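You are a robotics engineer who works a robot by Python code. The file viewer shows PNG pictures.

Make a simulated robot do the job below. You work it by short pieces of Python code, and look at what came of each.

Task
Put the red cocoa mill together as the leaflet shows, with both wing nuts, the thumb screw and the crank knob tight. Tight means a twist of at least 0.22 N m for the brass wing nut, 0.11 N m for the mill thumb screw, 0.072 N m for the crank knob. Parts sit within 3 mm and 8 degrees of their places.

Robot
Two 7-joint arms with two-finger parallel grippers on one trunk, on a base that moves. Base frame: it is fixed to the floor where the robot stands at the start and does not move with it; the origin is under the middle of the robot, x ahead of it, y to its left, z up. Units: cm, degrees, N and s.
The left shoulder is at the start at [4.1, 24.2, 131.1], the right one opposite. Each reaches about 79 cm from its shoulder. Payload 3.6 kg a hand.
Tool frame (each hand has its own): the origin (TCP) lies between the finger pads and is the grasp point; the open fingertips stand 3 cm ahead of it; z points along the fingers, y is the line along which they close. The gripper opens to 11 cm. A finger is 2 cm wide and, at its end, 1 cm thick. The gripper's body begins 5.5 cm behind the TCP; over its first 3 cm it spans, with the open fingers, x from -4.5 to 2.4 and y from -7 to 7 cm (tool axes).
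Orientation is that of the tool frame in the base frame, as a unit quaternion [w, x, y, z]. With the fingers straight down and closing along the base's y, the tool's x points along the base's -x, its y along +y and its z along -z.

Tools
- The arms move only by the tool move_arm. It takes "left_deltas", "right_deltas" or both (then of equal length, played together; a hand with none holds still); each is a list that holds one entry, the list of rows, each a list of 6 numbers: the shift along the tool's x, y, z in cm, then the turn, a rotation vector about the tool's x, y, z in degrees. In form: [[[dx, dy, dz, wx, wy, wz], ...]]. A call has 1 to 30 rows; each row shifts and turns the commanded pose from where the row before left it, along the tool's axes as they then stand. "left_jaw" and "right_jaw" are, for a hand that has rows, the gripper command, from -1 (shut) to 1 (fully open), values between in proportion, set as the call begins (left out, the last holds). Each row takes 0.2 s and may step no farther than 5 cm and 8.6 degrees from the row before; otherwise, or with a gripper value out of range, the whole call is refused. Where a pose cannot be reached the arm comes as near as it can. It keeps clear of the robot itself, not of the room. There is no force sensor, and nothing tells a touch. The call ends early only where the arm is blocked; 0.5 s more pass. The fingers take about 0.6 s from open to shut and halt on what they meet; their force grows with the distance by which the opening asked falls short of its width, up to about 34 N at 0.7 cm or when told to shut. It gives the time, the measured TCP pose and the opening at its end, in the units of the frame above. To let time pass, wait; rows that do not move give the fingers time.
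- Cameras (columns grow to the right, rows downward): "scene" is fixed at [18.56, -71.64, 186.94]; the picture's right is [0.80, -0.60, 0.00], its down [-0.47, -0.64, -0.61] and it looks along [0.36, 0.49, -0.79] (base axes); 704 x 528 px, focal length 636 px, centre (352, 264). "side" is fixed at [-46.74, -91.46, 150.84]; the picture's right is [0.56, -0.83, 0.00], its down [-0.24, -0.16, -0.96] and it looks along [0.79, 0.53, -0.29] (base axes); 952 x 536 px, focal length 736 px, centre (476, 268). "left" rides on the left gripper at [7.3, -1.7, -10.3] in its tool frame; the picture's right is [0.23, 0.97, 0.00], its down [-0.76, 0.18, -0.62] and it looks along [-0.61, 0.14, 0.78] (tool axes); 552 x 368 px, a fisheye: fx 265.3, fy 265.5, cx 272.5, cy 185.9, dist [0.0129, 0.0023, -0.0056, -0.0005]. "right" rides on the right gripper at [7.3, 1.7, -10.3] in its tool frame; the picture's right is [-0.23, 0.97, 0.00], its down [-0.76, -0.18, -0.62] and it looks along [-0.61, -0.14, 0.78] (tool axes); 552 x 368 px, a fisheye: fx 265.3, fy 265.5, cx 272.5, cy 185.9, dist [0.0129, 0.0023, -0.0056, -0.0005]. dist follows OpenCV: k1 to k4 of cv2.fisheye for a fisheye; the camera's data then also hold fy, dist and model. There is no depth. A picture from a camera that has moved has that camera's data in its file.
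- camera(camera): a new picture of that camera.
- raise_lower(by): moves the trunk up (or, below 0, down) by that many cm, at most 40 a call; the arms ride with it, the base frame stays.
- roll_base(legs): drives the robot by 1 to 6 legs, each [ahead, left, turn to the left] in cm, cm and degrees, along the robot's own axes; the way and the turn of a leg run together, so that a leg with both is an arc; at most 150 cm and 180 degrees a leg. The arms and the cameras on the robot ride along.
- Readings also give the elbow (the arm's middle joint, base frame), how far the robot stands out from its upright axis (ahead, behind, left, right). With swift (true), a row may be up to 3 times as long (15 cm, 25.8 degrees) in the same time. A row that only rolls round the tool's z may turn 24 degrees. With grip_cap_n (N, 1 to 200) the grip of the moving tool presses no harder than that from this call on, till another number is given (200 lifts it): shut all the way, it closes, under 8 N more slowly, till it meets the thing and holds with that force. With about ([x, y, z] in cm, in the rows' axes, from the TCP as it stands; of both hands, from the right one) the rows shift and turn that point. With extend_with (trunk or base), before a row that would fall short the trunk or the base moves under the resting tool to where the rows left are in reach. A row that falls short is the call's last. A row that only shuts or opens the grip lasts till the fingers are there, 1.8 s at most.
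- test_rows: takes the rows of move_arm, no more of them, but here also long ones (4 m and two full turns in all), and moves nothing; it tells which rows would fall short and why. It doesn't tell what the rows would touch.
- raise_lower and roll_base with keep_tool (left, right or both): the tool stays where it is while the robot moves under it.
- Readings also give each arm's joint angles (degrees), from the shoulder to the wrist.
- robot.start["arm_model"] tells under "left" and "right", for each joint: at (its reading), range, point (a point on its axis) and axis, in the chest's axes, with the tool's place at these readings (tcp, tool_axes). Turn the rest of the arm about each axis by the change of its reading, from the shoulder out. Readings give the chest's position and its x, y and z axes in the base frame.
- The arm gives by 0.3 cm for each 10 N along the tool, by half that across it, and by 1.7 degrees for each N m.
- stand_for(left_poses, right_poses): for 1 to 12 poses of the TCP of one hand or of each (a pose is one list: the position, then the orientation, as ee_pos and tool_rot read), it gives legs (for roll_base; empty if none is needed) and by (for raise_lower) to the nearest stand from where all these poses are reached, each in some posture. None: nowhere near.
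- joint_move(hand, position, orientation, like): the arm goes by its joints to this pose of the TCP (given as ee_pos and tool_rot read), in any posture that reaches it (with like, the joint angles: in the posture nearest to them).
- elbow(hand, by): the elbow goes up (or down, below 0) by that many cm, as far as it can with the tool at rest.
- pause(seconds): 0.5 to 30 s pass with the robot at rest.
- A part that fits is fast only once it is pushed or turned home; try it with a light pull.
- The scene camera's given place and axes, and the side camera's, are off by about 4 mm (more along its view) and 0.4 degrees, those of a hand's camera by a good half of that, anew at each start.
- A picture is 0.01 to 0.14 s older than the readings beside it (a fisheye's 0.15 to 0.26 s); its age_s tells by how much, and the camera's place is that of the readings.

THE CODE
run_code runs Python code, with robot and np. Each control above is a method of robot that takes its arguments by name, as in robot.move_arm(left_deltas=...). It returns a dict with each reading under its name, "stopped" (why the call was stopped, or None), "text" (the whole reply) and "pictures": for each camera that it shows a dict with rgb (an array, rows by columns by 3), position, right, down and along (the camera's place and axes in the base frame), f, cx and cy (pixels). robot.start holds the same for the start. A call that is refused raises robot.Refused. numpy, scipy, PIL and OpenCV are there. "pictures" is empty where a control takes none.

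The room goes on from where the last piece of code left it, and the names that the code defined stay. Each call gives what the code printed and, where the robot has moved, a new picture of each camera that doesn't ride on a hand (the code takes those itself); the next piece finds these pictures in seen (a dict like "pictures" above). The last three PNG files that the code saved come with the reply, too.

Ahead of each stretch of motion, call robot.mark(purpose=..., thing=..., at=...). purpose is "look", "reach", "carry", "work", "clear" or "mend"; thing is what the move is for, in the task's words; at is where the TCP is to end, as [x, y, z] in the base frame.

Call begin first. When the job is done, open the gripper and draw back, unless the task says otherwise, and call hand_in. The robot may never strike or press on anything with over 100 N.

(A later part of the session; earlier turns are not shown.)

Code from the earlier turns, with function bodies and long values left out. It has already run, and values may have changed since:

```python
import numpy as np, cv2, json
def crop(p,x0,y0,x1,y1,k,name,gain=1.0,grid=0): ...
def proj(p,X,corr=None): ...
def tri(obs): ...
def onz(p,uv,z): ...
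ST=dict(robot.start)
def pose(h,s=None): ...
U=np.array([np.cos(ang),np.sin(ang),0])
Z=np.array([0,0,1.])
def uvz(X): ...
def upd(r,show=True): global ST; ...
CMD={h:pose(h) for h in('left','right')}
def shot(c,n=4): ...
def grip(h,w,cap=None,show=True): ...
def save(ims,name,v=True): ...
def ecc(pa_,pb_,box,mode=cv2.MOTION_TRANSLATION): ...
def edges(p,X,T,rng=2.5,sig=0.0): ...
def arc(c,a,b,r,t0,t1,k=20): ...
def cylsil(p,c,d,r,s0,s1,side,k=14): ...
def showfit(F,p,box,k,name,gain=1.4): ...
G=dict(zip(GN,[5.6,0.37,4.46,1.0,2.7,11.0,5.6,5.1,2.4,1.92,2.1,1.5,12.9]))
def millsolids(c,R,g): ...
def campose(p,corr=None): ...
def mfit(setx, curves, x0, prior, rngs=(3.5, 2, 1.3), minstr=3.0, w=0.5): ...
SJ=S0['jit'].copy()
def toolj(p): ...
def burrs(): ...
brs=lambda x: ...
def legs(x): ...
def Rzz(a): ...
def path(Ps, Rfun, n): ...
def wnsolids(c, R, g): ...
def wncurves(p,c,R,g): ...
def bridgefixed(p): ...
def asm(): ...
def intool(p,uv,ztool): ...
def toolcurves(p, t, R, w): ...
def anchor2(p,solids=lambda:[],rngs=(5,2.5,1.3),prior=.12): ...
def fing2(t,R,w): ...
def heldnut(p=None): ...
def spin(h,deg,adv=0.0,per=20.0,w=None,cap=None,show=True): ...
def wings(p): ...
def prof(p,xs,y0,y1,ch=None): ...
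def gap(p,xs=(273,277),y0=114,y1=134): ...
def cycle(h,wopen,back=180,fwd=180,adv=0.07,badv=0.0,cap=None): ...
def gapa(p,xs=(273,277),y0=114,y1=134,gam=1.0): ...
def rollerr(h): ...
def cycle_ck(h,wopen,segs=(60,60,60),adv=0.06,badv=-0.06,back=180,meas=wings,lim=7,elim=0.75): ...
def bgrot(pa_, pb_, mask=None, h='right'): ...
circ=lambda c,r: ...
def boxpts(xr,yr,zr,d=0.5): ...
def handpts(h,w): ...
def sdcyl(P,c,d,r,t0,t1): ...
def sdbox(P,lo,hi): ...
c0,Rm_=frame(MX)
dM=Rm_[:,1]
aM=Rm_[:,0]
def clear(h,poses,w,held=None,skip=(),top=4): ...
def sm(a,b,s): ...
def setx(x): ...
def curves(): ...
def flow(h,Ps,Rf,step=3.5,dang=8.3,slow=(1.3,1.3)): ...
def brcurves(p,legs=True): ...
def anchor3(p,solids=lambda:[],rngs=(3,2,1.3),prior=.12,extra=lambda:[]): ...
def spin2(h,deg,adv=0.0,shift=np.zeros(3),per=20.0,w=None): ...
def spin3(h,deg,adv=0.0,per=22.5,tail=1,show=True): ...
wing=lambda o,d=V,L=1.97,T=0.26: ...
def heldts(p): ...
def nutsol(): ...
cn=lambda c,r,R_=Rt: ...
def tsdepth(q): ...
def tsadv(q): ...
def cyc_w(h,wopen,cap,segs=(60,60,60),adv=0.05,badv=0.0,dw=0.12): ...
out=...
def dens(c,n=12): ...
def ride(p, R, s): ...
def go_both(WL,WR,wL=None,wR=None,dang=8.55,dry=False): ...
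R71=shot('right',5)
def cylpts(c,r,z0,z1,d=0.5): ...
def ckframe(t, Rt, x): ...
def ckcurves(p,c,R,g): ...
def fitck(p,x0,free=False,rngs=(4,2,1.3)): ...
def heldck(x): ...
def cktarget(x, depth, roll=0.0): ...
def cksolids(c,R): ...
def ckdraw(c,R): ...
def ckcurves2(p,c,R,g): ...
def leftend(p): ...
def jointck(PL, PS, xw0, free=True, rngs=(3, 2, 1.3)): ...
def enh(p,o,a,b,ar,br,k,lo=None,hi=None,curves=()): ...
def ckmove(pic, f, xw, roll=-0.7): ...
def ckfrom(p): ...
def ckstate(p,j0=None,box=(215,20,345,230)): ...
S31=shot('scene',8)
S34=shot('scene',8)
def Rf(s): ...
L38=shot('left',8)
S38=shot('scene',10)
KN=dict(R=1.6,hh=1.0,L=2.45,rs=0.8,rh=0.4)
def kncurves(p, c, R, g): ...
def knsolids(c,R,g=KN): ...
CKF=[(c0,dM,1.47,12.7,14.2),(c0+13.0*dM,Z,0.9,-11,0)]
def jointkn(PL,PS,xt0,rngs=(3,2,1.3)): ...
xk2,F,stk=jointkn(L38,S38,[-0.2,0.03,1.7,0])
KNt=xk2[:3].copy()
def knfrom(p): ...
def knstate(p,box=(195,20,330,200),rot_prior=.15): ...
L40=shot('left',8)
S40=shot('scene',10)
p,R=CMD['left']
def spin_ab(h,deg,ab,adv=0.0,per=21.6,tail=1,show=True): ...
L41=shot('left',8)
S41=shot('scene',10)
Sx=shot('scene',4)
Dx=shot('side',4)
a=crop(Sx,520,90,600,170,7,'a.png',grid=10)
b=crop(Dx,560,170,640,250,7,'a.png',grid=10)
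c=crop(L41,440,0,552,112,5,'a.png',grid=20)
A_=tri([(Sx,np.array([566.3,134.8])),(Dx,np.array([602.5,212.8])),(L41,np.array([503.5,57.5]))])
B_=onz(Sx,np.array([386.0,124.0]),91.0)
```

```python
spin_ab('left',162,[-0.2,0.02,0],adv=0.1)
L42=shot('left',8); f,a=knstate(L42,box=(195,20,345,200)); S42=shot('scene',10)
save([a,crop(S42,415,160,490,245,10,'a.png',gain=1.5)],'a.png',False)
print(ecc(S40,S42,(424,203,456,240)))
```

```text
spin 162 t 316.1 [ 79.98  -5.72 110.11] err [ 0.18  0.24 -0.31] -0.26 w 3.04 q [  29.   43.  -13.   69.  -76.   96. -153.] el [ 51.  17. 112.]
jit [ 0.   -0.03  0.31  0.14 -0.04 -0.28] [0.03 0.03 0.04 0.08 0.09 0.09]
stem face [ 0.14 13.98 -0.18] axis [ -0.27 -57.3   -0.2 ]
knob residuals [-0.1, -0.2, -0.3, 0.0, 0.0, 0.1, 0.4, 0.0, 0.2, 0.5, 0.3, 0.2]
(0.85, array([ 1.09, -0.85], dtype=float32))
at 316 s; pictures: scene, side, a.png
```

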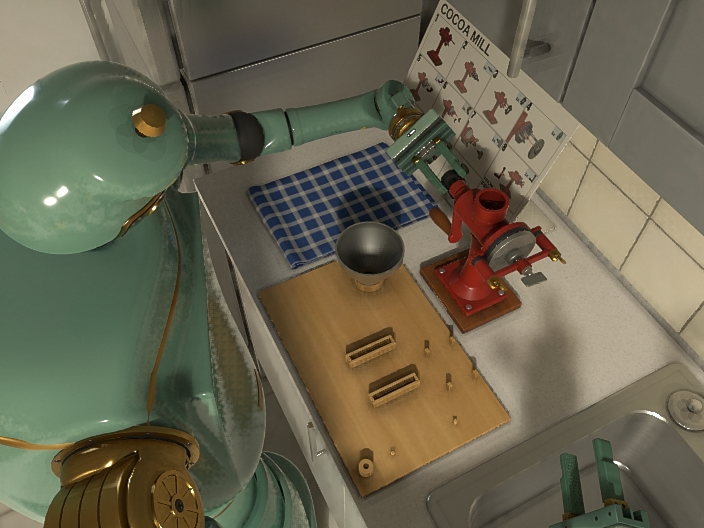

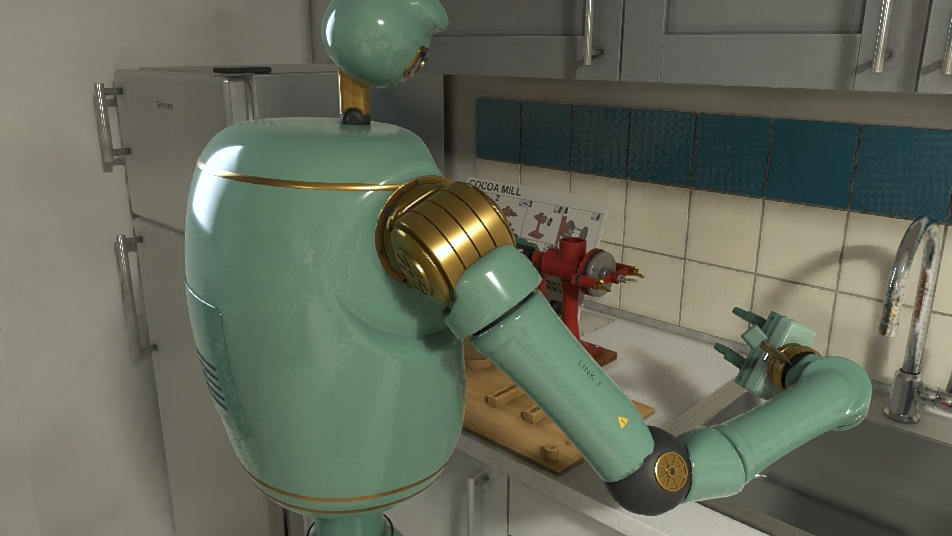

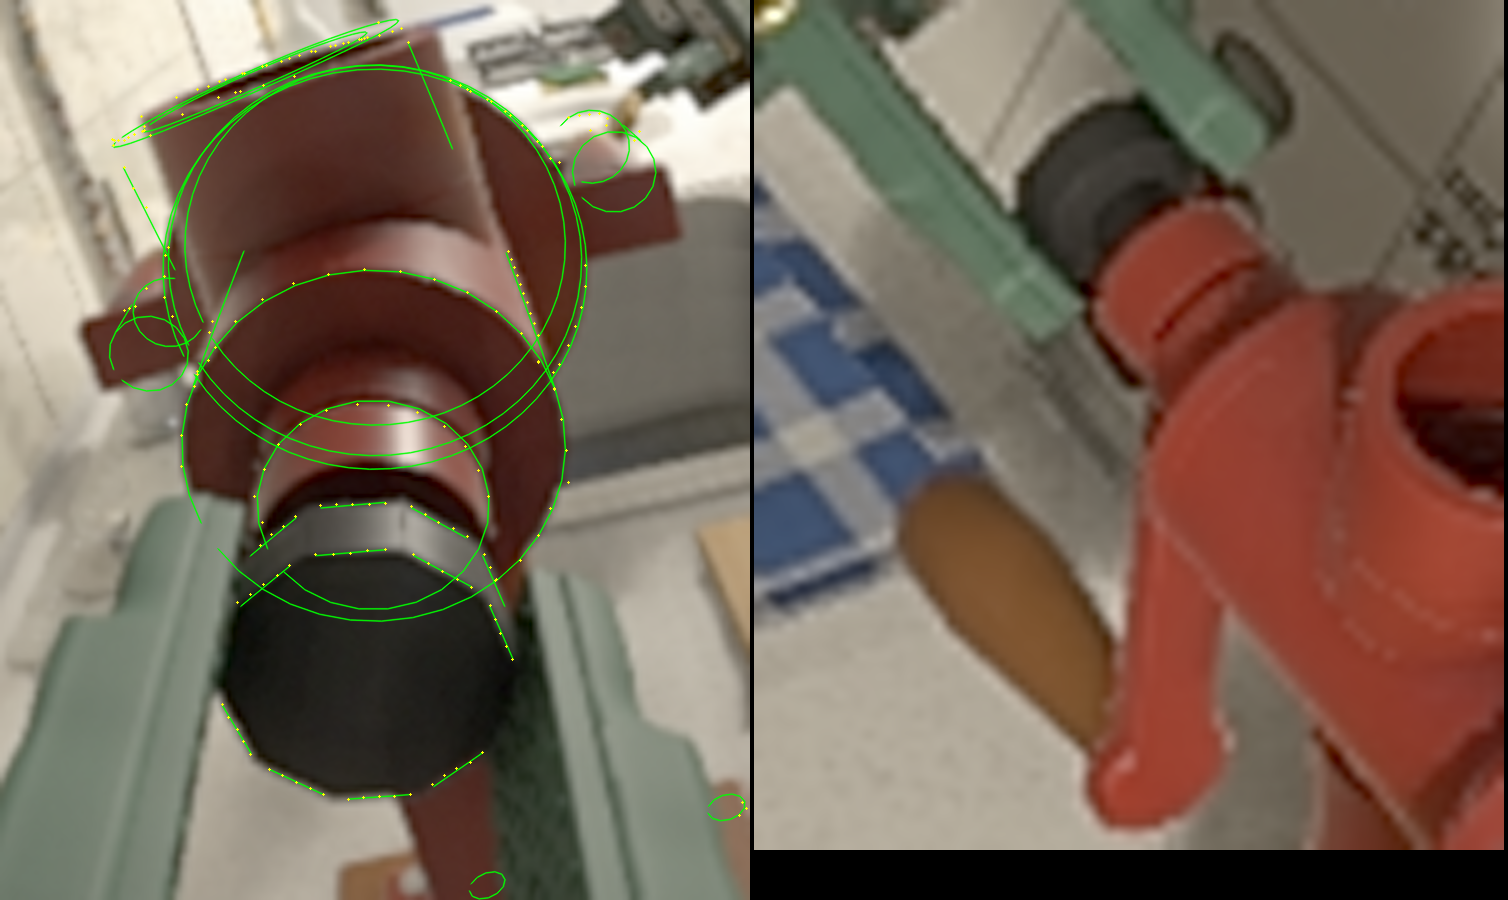

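```python
r=upd(robot.pause(seconds=0.5),False); print(uvz(pose('left')[0]),rollerr('left'))
L43=shot('left',8); S43=shot('scene',12); D43=shot('side',12); S43['jit']=SJ+xk2[10:16]
def knsil(p,c,R,g):
    # silhouette-ish edges of the head for far cameras, as a round body
    a,b,d=R.T; t,_=campose(p); w=t-c; w-=d*(w@d); w/=np.linalg.norm(w); e=np.cross(d,w); r=g['R']*0.975
    return [arc(c,w,e,r,-80,80,16)]+[cylsil(p,c,d,r,0.1,g['hh']-0.1,s,3) for s in(1,-1)]
def knjoint(PL,PS,rp=.15):
    PS['jit']=SJ+xk2[10:16]
    def setx(x): PL['jit']=x.copy()
    def curves():
        f=knfrom(PL); so=millsolids(c0,Rm_,G)+asm()+CKF
        out=[(PL,X,T,so+knsolids(*f)) for X,T in leftend(PL)+[arc(c0+14.17*dM,aM,Z,1.46,0,350,36)]]
        out+=[(PS,X,T,so) for X,T in knsil(PS,*f,KN)]*2
        return out
    x,sd,F=mfit(setx,curves,np.zeros(6),[.25]*3+[rp]*3,(4,2,1.3)); c,R=knfrom(PL); f=Rm_.T@(c+KN['L']*R[:,2]-c0); print('stem face',f,'jit',x); return f,F
ims=[]
for PL,PS in((L38,S38),(L40,S40),(L43,S43)):
    PLc=dict(PL); f,F=knjoint(PLc,PS); ims.append(showfit(F,PS,np.array([428,158,470,200]),12,'a.png',gain=1.8))
save(ims,'a.png',False)
save([showfit(F,PLc,np.array([195,20,345,200]),5,'b.png',gain=1.7),crop(D43,505,225,565,285,14,'b.png',gain=1.5)],'b.png',False)
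```

```text
[ 79.98  -5.72 110.11] -0.26
stem face [-0.05 16.42 -0.3 ] jit [-0.1   0.01  0.04 -0.03  0.04  0.2 ]
stem face [ 0.16 14.69  0.08] jit [ 0.07 -0.1  -0.07  0.01 -0.02  0.14]
stem face [ 0.08 14.31 -0.05] jit [ 0.06 -0.04 -0.06 -0.25 -0.27 -0.  ]
at 317 s; pictures: scene, side, a.png, b.png
```

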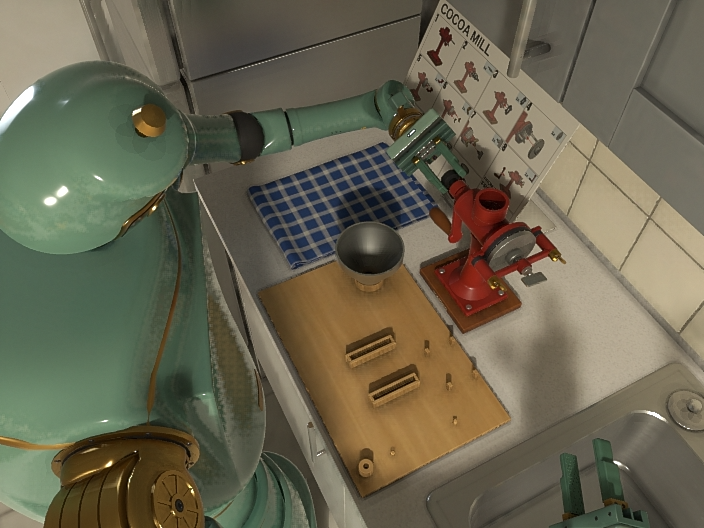

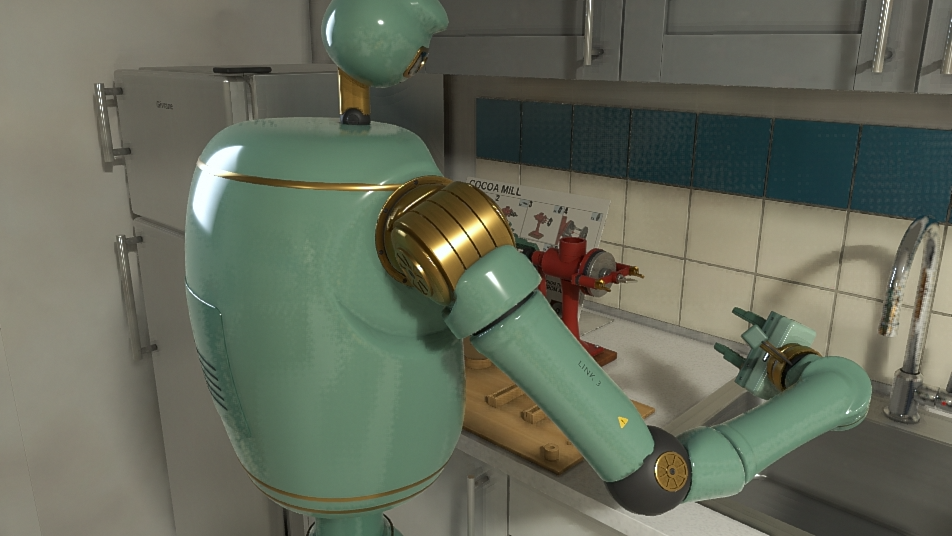

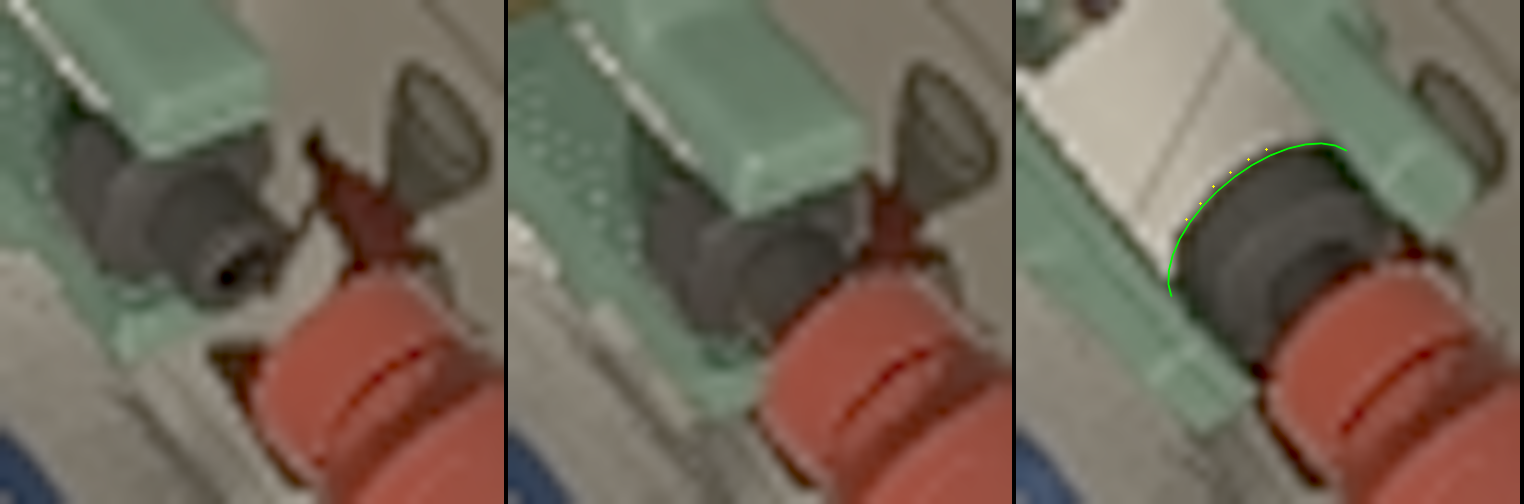

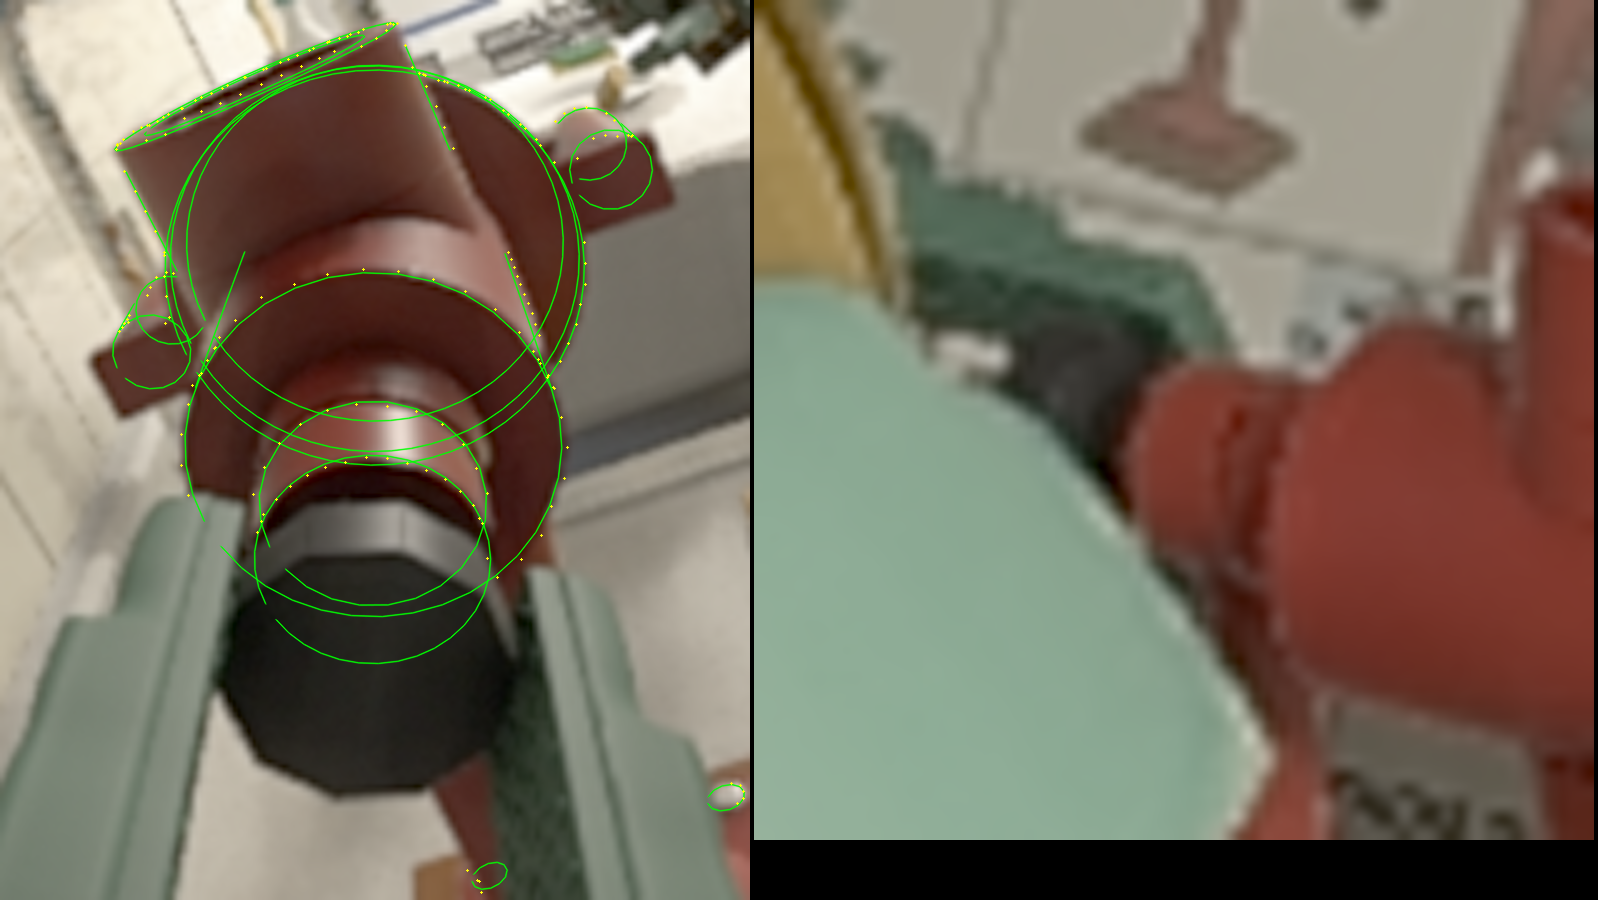

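```python
def knangle(p):
    # turn of the ten-sided head in the fingers, from its rim
    tc,Rc=campose(p,np.zeros(6)); q=dict(p); q['jit']=np.zeros(6); t,Rt=toolj(q); best=[]
    def setx(x): st['f']=(t+Rt@np.array([x[0],x[1],KNt[2]]),Rt@Rzz(x[2]))
    def curves(): return [(q,X,T,[]) for X,T in kncurves(q,*st['f'],KN)]
    for a0 in(0,-12,12):
        st={}
        try:
            x,sd,F=mfit(setx,curves,[-0.05,0.03,a0],[.2,.08,8],(3.5,2,1.3))
            r=np.concatenate([(((proj(q,X)-e[0])*e[1]).sum(1))[e[2]>3] for _,X,e in F]); best.append((float(np.mean(np.minimum(r*r,1))),x))
        except Exception as ex: pass
    s,x=min(best,key=lambda b:b[0]); return round((x[2]+18)%36-18,1),x[:2].round(2),round(s,2)
def crankpos(q):
    f=q['f32'][226:246,440:466]; m=np.clip(f[...,0]/(f.sum(2)+10)-0.45,0,0.12); yy,xx=np.mgrid[226:246,440:466]; m=m*(yy>232)*(xx<464)
    return np.array([(m*xx).sum(),(m*yy).sum()])/m.sum()
print(knangle(L43),[crankpos(q).round(1) for q in (S34,S40,S41,S43)])
CP0=crankpos(S43)
def kstroke(segs,back,shift=np.zeros(3),pitch=0.125,push=0.0,cap=9):
    h='left'; grip(h,4.3,show=False)
    if np.any(shift): spin2(h,-back,shift=shift,per=23)
    else: spin3(h,-back,per=24,tail=0,show=False)
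    grip(h,0,cap=cap,show=False); w0=ST[h+'_gripper_width']; q=shot(h,3); a0=knangle(q); print('gripped',w0,rollerr(h),a0,uvz(pose(h)[0]),'j7',round(ST[h+'_joint angles'][6]),'t',ST['clock']); out=[q]
    for i,s in enumerate(segs):
        spin3(h,s,adv=pitch*s/360+(push if i==0 else 0),per=20.1,tail=0,show=False); q=shot(h,3); out.append(q); sc=shot('scene',3)
        w=ST[h+'_gripper_width']; e=rollerr(h); a=knangle(q); cp=crankpos(sc)-CP0
        print('  +',s,'w',w,'rollerr',e,'knob',a,'crank',cp.round(1),uvz(pose(h)[0]),'j7',round(ST[h+'_joint angles'][6]),'t',ST['clock'])
        if w>w0+0.07 or e<-0.75 or abs(a[0]-a0[0])>5 or np.linalg.norm(cp)>2.5: return out,sc,True
    return out,sc,False
p,R=CMD['left']
out,sc,st=kstroke((60,60,60,54,54),288,shift=R@np.array([-0.2,0.02,-0.1]),push=0.12)
save([crop(q,230,105,305,190,4,'a.png',gain=1.8) for q in out],'a.png',False); crop(sc,415,160,490,245,10,'b.png',gain=1.5);
```

```text
Traceback (most recent call last):
  File "code169", line 17, in <module>
    print(knangle(L43),[crankpos(q).round(1) for q in (S34,S40,S41,S43)])
          ~~~~~~~^^^^^
  File "code169", line 13, in knangle
    s,x=min(best,key=lambda b:b[0]); return round((x[2]+18)%36-18,1),x[:2].round(2),round(s,2)
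        ~~~^^^^^^^^^^^^^^^^^^^^^^^^
ValueError: min() iterable argument is empty
at 317 s; pictures: none, as the robot has not moved
```

```python
def knangle(p):
    q=dict(p); q['jit']=np.zeros(6); t,Rt=toolj(q); best=[]; s_={}
    def setx(x): s_['f']=(t+Rt@np.array([x[0],x[1],KNt[2]]),Rt@Rzz(x[2]))
    def curves(): return [(q,X,T,[]) for X,T in kncurves(q,*s_['f'],KN)]
    for a0 in(0,-12,12):
        x,sd,F=mfit(setx,curves,[-0.1,0.03,a0],[.2,.08,8],(3.5,2,1.3))
        rs=[]
        for X,T in kncurves(q,*s_['f'],KN):
            e=edges(q,X,T,2.0); rs.append((((proj(q,X)-e[0])*e[1]).sum(1))[e[2]>3])
        r=np.concatenate(rs); best.append((float(np.mean(np.minimum(r*r,1))),x))
    s,x=min(best,key=lambda b:b[0]); return round(float((x[2]+18)%36-18),1),x[:2].round(2),round(s,2)
def crankpos(q):
    f=q['f32'][226:246,440:466]; m=np.clip(f[...,0]/(f.sum(2)+10)-0.45,0,0.12); yy,xx=np.mgrid[226:246,440:466]; m=m*(yy>232)*(xx<464)
    return np.array([(m*xx).sum(),(m*yy).sum()])/m.sum()
print([knangle(q) for q in (L38,L41,L43)],[crankpos(q).round(1) for q in (S34,S40,S41,S43)])
```

```text
[(-1.2, array([-0.23,  0.03]), 0.06), (-0.3, array([-0.21,  0.03]), 0.07), (1.2, array([-0.22,  0.02]), 0.05)] [array([452.2, 237.4]), array([453.1, 237.2]), array([453.5, 237.1]), array([454.3, 236.9])]
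at 317 s; pictures: none, as the robot has not moved
```

```python
CP0=crankpos(S43)
def kstroke(segs,back,shift=np.zeros(3),pitch=0.125,push=0.0,cap=9):
    h='left'; grip(h,4.3,show=False)
    if np.any(shift): spin2(h,-back,shift=shift,per=23.5)
    else: spin3(h,-back,per=24,tail=0,show=False)
    grip(h,0,cap=cap,show=False); w0=ST[h+'_gripper_width']; q=shot(h,3); a0=knangle(q); print('gripped',w0,rollerr(h),a0,uvz(pose(h)[0]),'j7',round(ST[h+'_joint angles'][6]),'t',ST['clock']); out=[q]
    for i,s in enumerate(segs):
        spin3(h,s,adv=pitch*s/360+(push if i==0 else 0),per=20.1,tail=0,show=False); q=shot(h,3); out.append(q); sc=shot('scene',3)
        w=ST[h+'_gripper_width']; e=rollerr(h); a=knangle(q); cp=crankpos(sc)-CP0
        print('  +',s,'w',w,'rollerr',e,'knob',a,'crank',cp.round(1),uvz(pose(h)[0]),'j7',round(ST[h+'_joint angles'][6]),'t',ST['clock'])
        if w>w0+0.08 or e<-0.8 or abs(a[0]-a0[0])>5 or np.linalg.norm(cp)>2.5: return out,sc,True
    return out,sc,False
p,R=CMD['left']
out,sc,stp=kstroke((60,60,60,54,54),288,shift=R@np.array([-0.2,0.02,-0.1]),push=0.12)
save([crop(q,230,105,305,190,4,'a.png',gain=1.8) for q in out],'a.png',False); crop(sc,415,160,490,245,10,'b.png',gain=1.5);
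```

```text
spin -288 t 320.4 [ 80.03  -5.69 110.25] err [0.13 0.17 0.  ] -0.35 w 4.33 q [ 38.  55. -40.  69. -48.  85. 127.]
gripped 3.1 -0.22 (-1.1, array([-0.04,  0.04]), 0.13) [ 80.01  -5.67 110.21] j7 128 t 322.1
  + 60 w 3.1 rollerr 0.4 knob (-3.5, array([0.15, 0.  ]), 0.04) crank [-1.1  0.3] [ 80.03  -5.69 110.42] j7 70 t 323.2
  + 60 w 3.03 rollerr 0.21 knob (-6.8, array([0.24, 0.01]), 0.03) crank [ 0.1 -0. ] [ 79.81  -5.87 110.27] j7 12 t 324.5
at 325 s; pictures: scene, side, a.png, b.png
```

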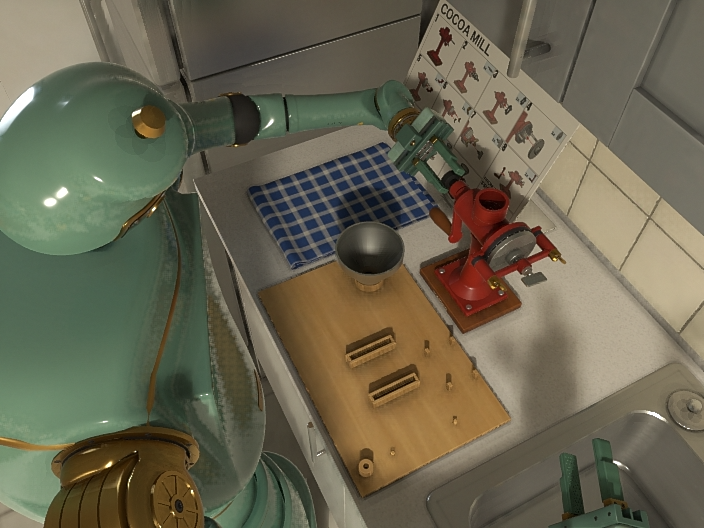

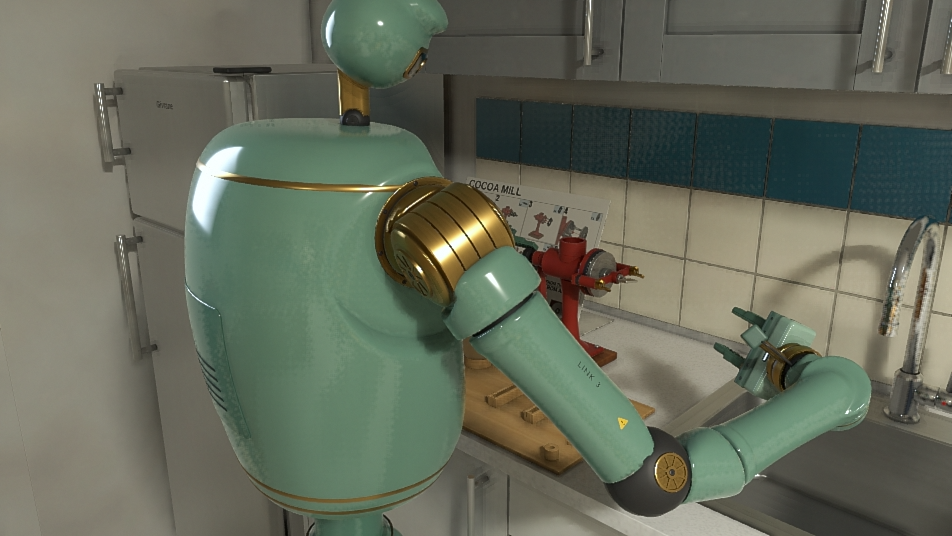

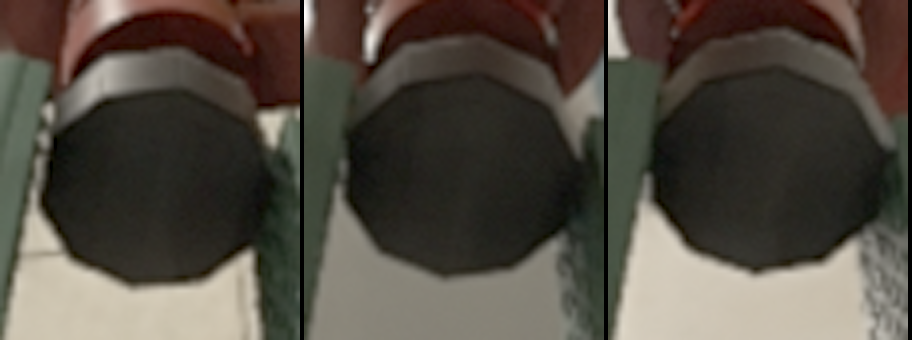

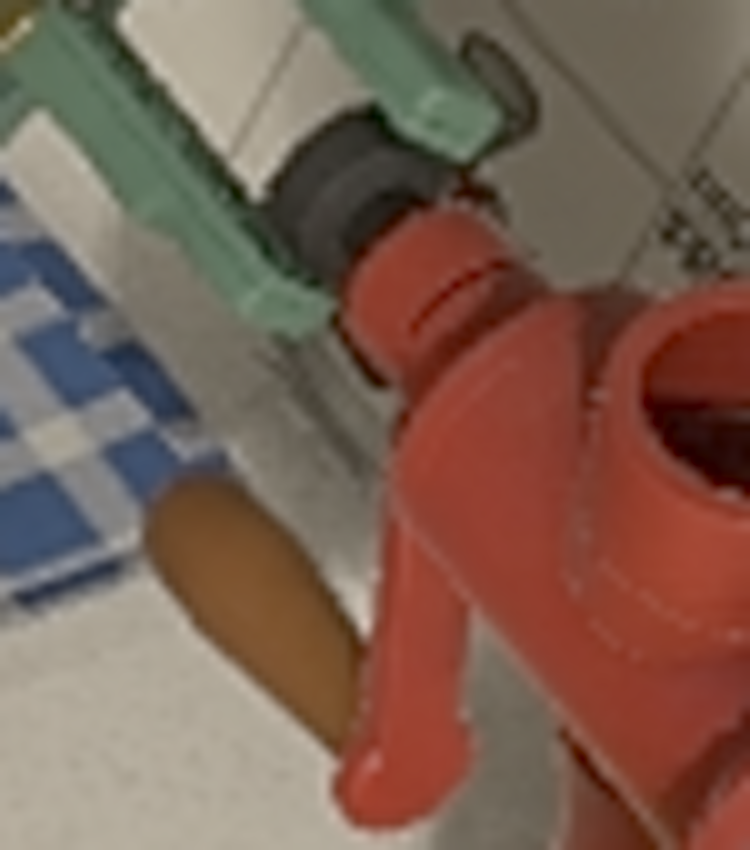

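```python
def ksegs(segs,w0,a0,shift=None,cap=None,pitch=0.125):
    h='left'; out=[]
    for i,s in enumerate(segs):
        if i==0 and shift is not None:
            p,R=CMD[h]; n=int(np.ceil((s-8)/20)); rows=[[float(v) for v in R.T@shift]+[0,0,8]]+[[0,0,pitch*s/360/n,0,0,(s-8)/n]]*n
            r=upd(robot.move_arm(left_deltas=[rows],left_jaw=-1,grip_cap_n=cap),False); CMD[h]=(p+shift+R[:,2]*pitch*s/360,R@Rzz(s))
        else: spin3(h,s,adv=pitch*s/360,per=20.1,tail=0,show=False)
        q=shot(h,3); out.append(q); sc=shot('scene',3)
        w=ST[h+'_gripper_width']; e=rollerr(h); a=knangle(q); cp=crankpos(sc)-CP0
        print('  +',s,'w',w,'rollerr',e,'knob',a,'crank',cp.round(1),uvz(pose(h)[0]),'j7',round(ST[h+'_joint angles'][6]),'t',ST['clock'])
        if w>w0+0.12 or e<-0.8 or abs(a[0]-a0)>9 or np.linalg.norm(cp)>2.5: return out,sc,True
    return out,sc,False
out,sc,stp=ksegs((60,54,54),3.05,-3,shift=0.11*U-0.18*Z,cap=13)
save([crop(q,230,105,305,190,4,'a.png',gain=1.8) for q in out],'a.png',False); crop(sc,415,160,490,245,10,'b.png',gain=1.5);
```

```text
+ 60 w 3.01 rollerr -0.06 knob (-7.7, array([0.21, 0.01]), 0.09) crank [-0.1 -0.2] [ 79.82  -5.77 109.91] j7 -46 t 325.7
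  + 54 w 3.01 rollerr -0.04 knob (-8.4, array([0.14, 0.01]), 0.11) crank [-0.6 -0.4] [ 79.89  -5.83 109.7 ] j7 -100 t 326.7
  + 54 w 3.01 rollerr 0.04 knob (-9.0, array([0.12, 0.02]), 0.08) crank [-1.  -0.5] [ 80.1   -5.88 109.87] j7 -153 t 327.7
at 328 s; pictures: scene, side, a.png, b.png
```

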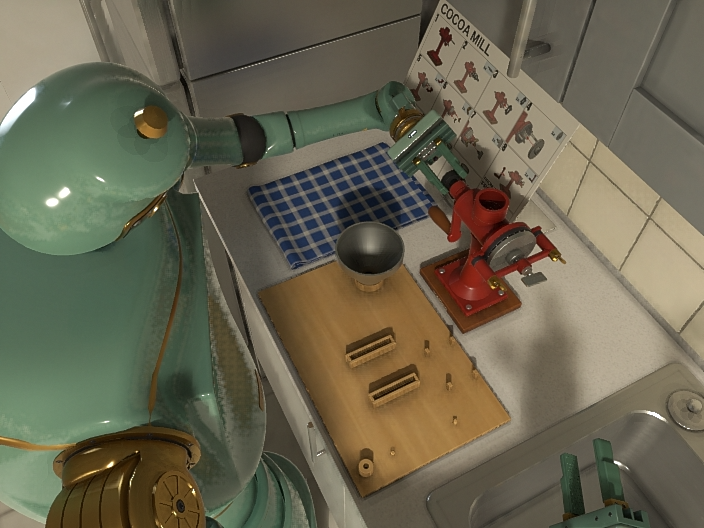

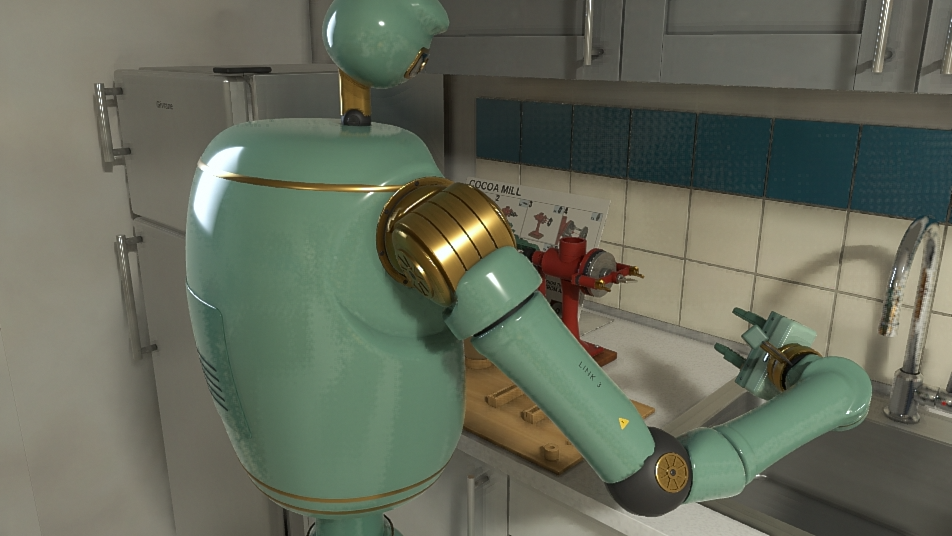

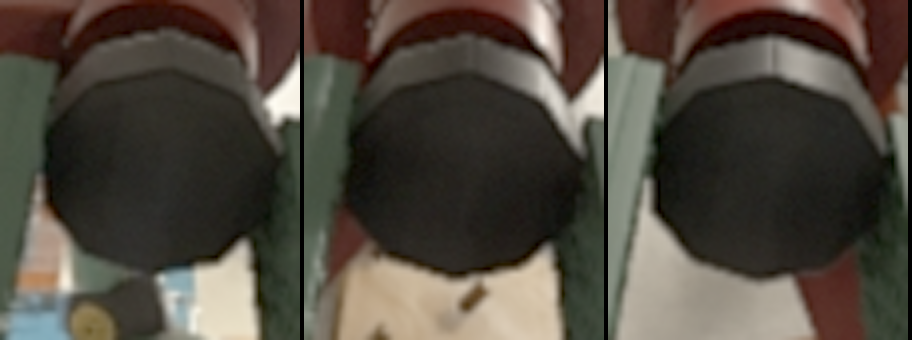

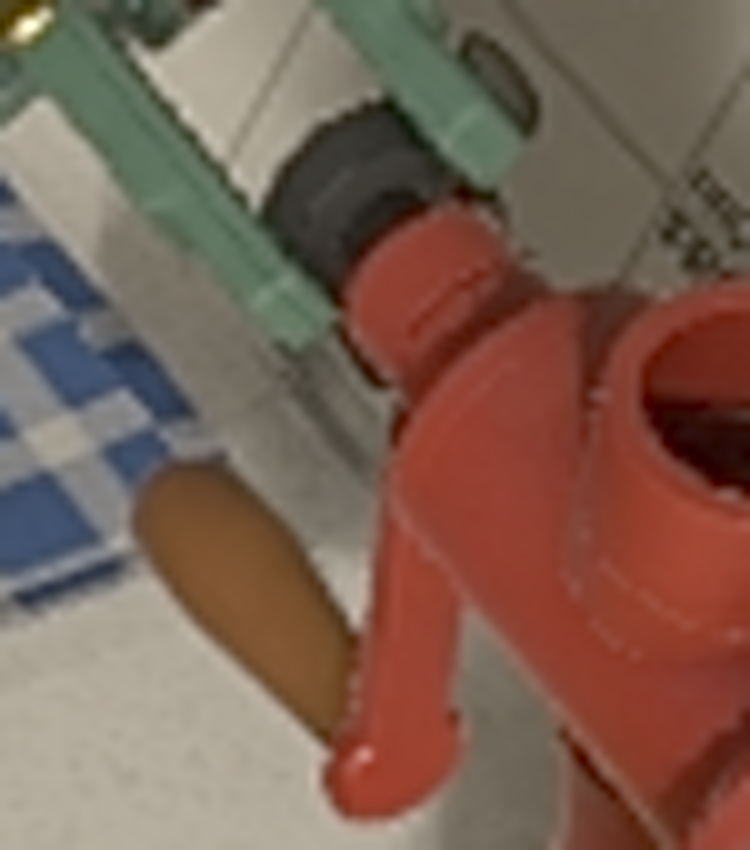

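```python
grip('left',4.3,show=False); spin2('left',-189,shift=0.06*Z,per=23); grip('left',0,cap=12,show=False)
q=shot('left',3); a0=knangle(q); w0=ST['left_gripper_width']; CP0=crankpos(shot('scene',4)); print('gripped',w0,rollerr('left'),a0,CP0)
out,sc,stp=ksegs((30,30,30,30,30,30),w0-0.04,a0[0])
save([crop(q,230,105,305,190,4,'a.png',gain=1.8) for q in out],'a.png',False); crop(sc,415,160,490,245,10,'b.png',gain=1.5);
```

```text
spin -189 t 331.5 [ 80.13  -6.08 109.96] err [ 0.12  0.   -0.17] -0.06 w 4.34 q [ 33.  49. -27.  69. -60.  88.  33.]
gripped 3.09 0.13 (0.0, array([-0.17,  0.04]), 0.24) [453.86 236.72]
  + 30 w 3.09 rollerr 0.03 knob (-0.3, array([-0.17,  0.04]), 0.25) crank [-0.2 -0.2] [ 79.95  -6.13 109.98] j7 3 t 333.7
  + 30 w 3.09 rollerr 0.23 knob (-1.1, array([-0.18,  0.03]), 0.27) crank [-0.3 -0.2] [ 79.95  -6.13 109.95] j7 -26 t 334.7
  + 30 w 3.08 rollerr 0.08 knob (-0.5, array([-0.18,  0.03]), 0.27) crank [-0.3 -0.2] [ 79.95  -6.13 109.93] j7 -55 t 335.5
  + 30 w 3.08 rollerr -0.12 knob (-0.4, array([-0.19,  0.03]), 0.25) crank [-0.3 -0.3] [ 80.    -6.14 109.92] j7 -85 t 336.3
  + 30 w 3.08 rollerr -0.17 knob (-2.0, array([-0.23,  0.04]), 0.2) crank [-0.3 -0.3] [ 80.    -6.13 109.95] j7 -114 t 337.1
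  + 30 w 3.08 rollerr -0.19 knob (-2.7, array([-0.26,  0.04]), 0.11) crank [-0.4 -0.4] [ 79.99  -6.14 109.98] j7 -144 t 337.8
at 338 s; pictures: scene, side, a.png, b.png
```

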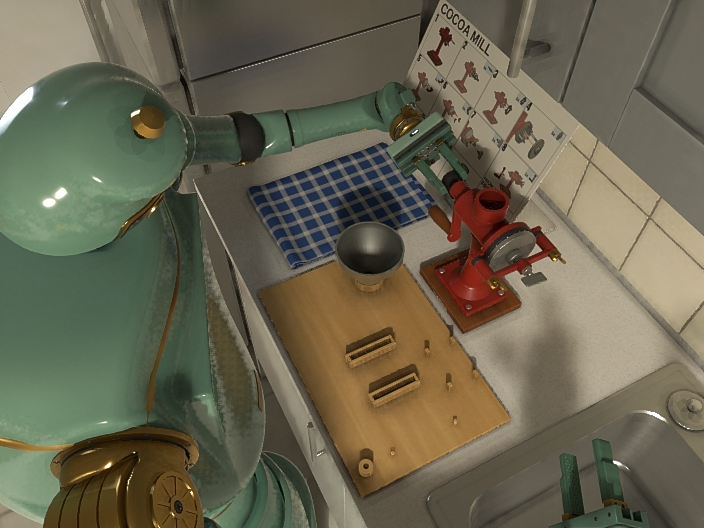

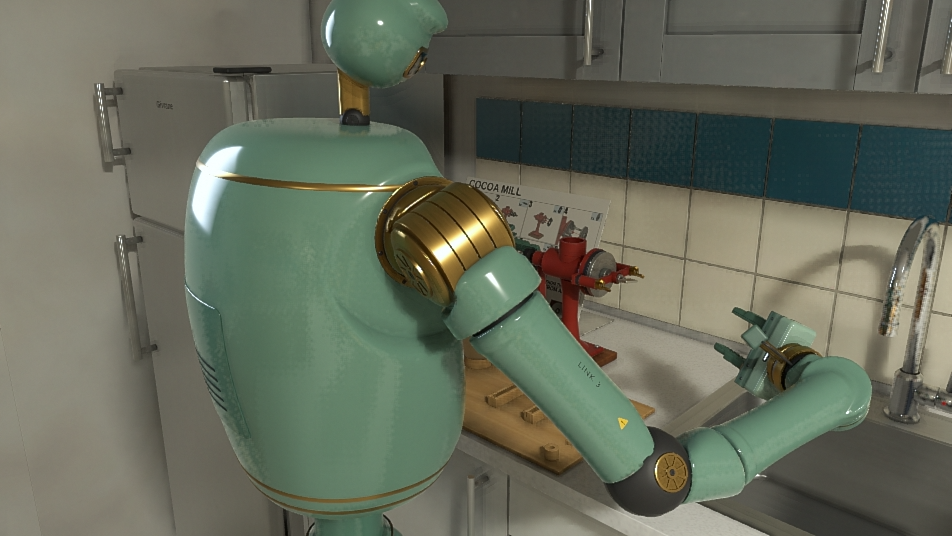

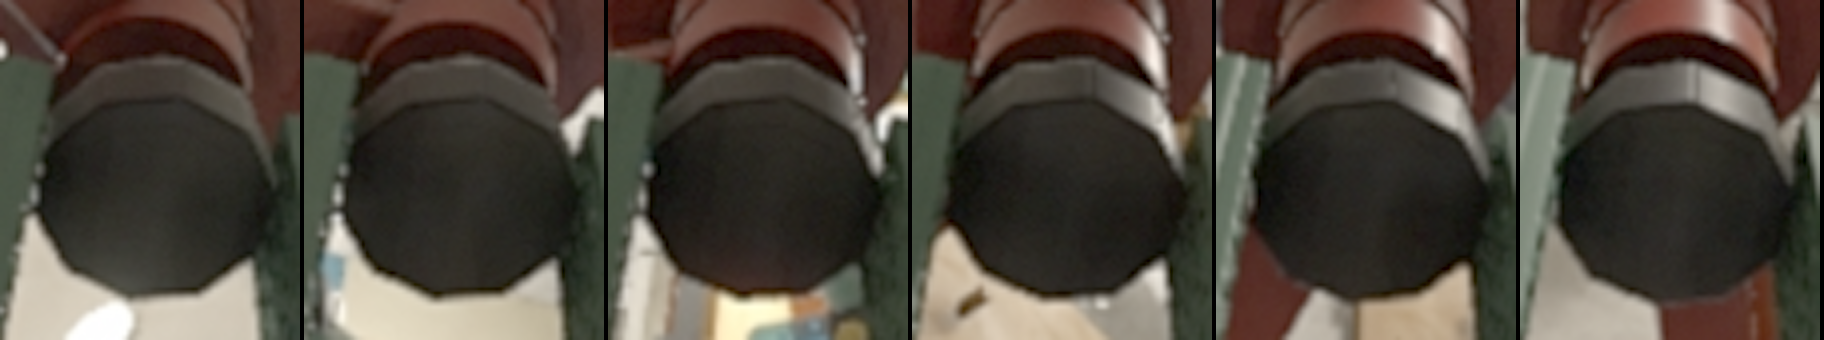

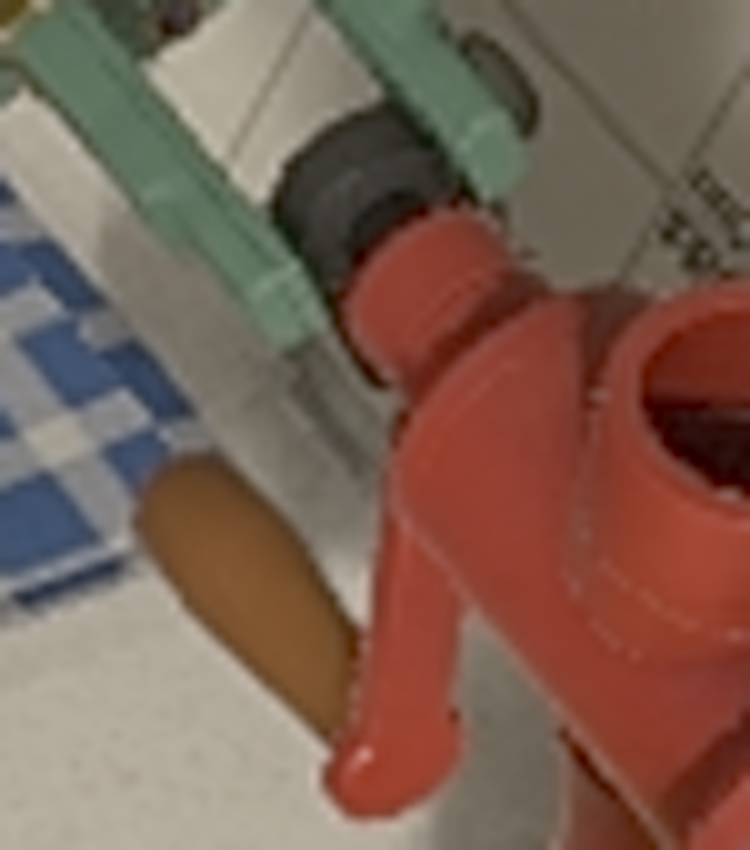

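```python
grip('left',4.3,show=False); spin3('left',-219,adv=-0.15,per=24,tail=0); grip('left',0,cap=12,show=False)
q=shot('left',3); a0=knangle(q); w0=ST['left_gripper_width']; CP0=crankpos(shot('scene',4)); print('gripped',w0,rollerr('left'),a0,CP0)
out,sc,stp=ksegs((30,30,30,30,30,30,30),w0-0.04,a0[0])
save([crop(q,230,105,305,190,3.5,'a.png',gain=1.8) for q in out],'a.png',False); crop(sc,415,160,490,245,10,'b.png',gain=1.5);
```

```text
spin -219 t 340.9 [ 80.35  -5.94 110.15] err [0.34 0.05 0.02] -0.33 w 4.29 q [ 35.  51. -31.  69. -57.  87.  71.]
gripped 3.11 -0.14 (-0.0, array([-0.09,  0.02]), 0.1) [453.42 236.46]
  + 30 w 3.11 rollerr -0.18 knob (-0.1, array([-0.08,  0.02]), 0.1) crank [-0.1 -0.1] [ 79.96  -5.95 110.06] j7 41 t 343.1
  + 30 w 3.11 rollerr -0.27 knob (-0.3, array([-0.09,  0.02]), 0.08) crank [-0.2 -0.2] [ 79.92  -5.88 110.08] j7 12 t 343.9
  + 30 w 3.11 rollerr 0.11 knob (-0.2, array([-0.1 ,  0.02]), 0.12) crank [-0.3 -0.2] [ 79.89  -5.9  110.03] j7 -17 t 344.7
  + 30 w 3.08 rollerr -0.43 knob (-0.9, array([-0.11,  0.04]), 0.12) crank [-0.6 -0.4] [ 79.86  -6.06 109.95] j7 -46 t 345.4
  + 30 w 3.12 rollerr -0.25 knob (-0.8, array([-0.12,  0.03]), 0.11) crank [-0.6 -0.4] [ 79.87  -6.07 109.93] j7 -76 t 346.1
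  + 30 w 3.12 rollerr 0.02 knob (-0.7, array([-0.14,  0.03]), 0.07) crank [-0.7 -0.5] [ 79.9   -6.08 109.93] j7 -105 t 346.9
  + 30 w 3.12 rollerr -0.33 knob (-0.7, array([-0.14,  0.03]), 0.08) crank [-0.9 -0.6] [ 80.14  -5.99 110.14] j7 -135 t 347.6
at 348 s; pictures: scene, side, a.png, b.png
```

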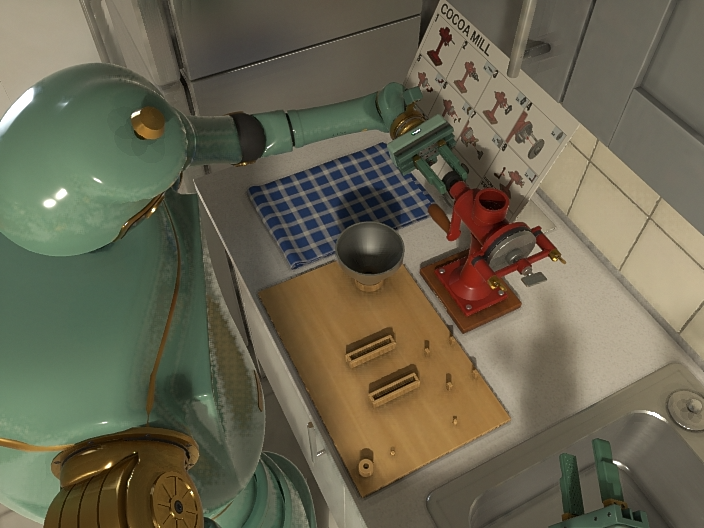

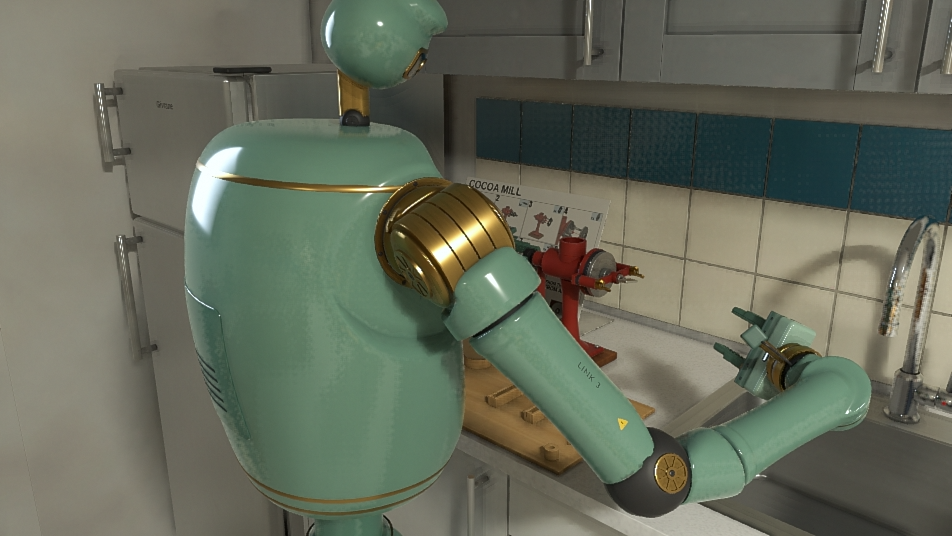

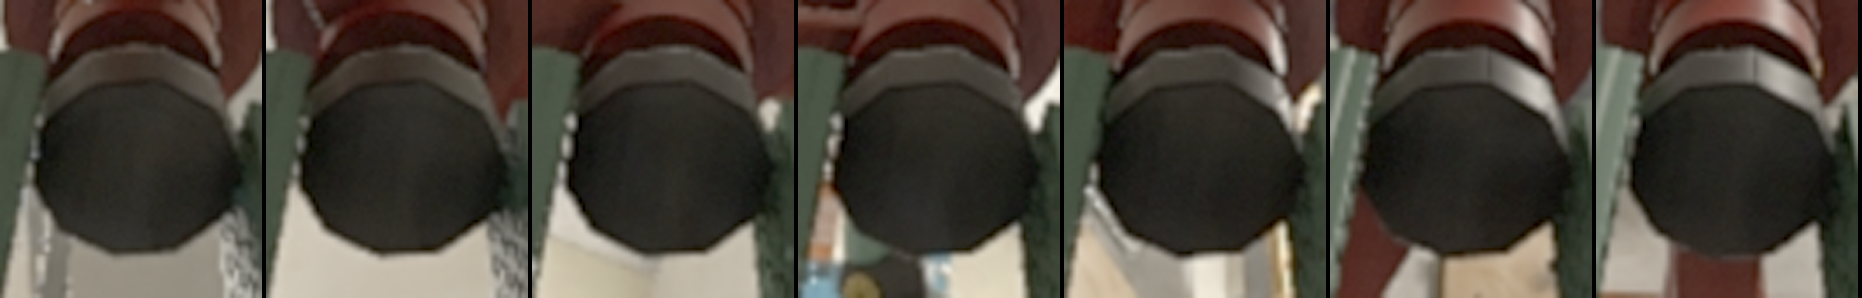

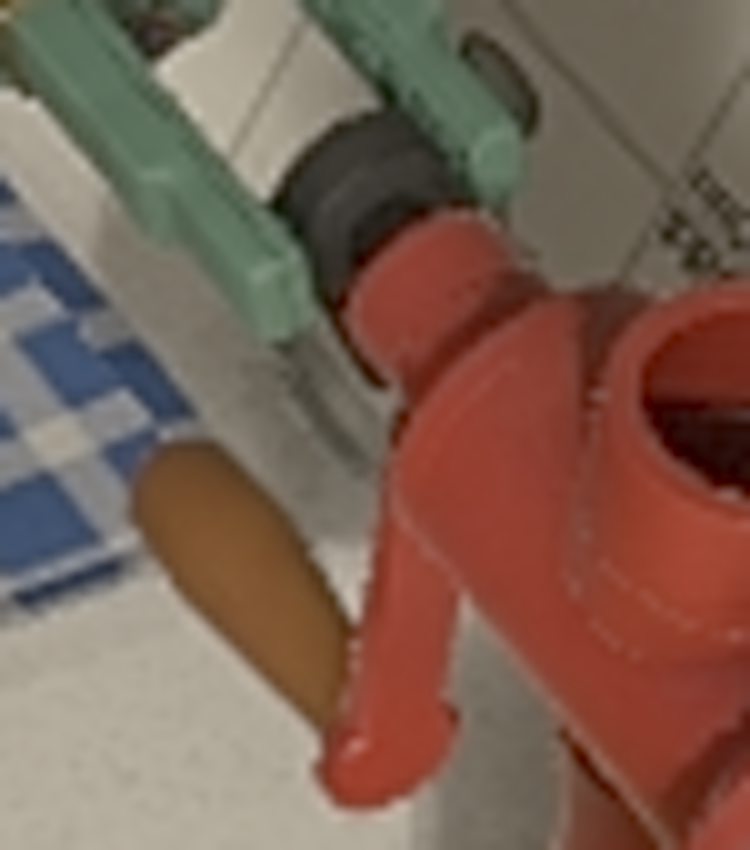

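```python
print(crankpos(S31),crankpos(sc))
grip('left',4.3,show=False); spin3('left',-289,adv=-0.05,per=24,tail=0); grip('left',0,cap=12,show=False)
q=shot('left',3); a0=knangle(q); w0=ST['left_gripper_width']; CP0=crankpos(shot('scene',4)); print('gripped',w0,rollerr('left'),a0,CP0)
out,sc,stp=ksegs((50,)*6,w0-0.04,a0[0])
save([crop(q,230,105,305,190,3.5,'a.png',gain=1.8) for q in out],'a.png',False); crop(sc,415,160,490,245,10,'b.png',gain=1.5);
```

```text
[451.6  236.25] [452.52 235.9 ]
spin -289 t 351.4 [ 80.23  -6.08 109.98] err [ 0.22 -0.07 -0.15] -0.19 w 4.32 q [ 39.  54. -42.  68. -47.  85. 145.]
gripped 3.04 -0.03 (-0.5, array([-0.05,  0.05]), 0.11) [452.47 236.  ]
  + 50 w 3.04 rollerr 0.26 knob (0.3, array([-0.03,  0.03]), 0.15) crank [0.4 0. ] [ 80.09  -6.09 110.06] j7 98 t 354.2
  + 50 w 3.04 rollerr 0.24 knob (-0.7, array([-0.05,  0.03]), 0.12) crank [ 0.3 -0.1] [ 79.89  -6.12 110.24] j7 50 t 355.2
  + 50 w 3.03 rollerr 0.21 knob (-1.3, array([-0.06,  0.03]), 0.18) crank [-0.  -0.2] [ 79.93  -6.18 110.08] j7 2 t 356.2
  + 50 w 3.03 rollerr 0.19 knob (-1.6, array([-0.07,  0.03]), 0.19) crank [-0.  -0.2] [ 79.75  -6.11 110.01] j7 -47 t 357.3
  + 50 w 3.03 rollerr -0.02 knob (-1.9, array([-0.12,  0.03]), 0.15) crank [-0.1 -0.2] [ 79.9   -6.22 110.05] j7 -96 t 358.2
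  + 50 w 3.03 rollerr 0.06 knob (-2.1, array([-0.14,  0.03]), 0.1) crank [ 0.  -0.3] [ 80.11  -6.12 110.01] j7 -146 t 359.2
at 359 s; pictures: scene, side, a.png, b.png
```

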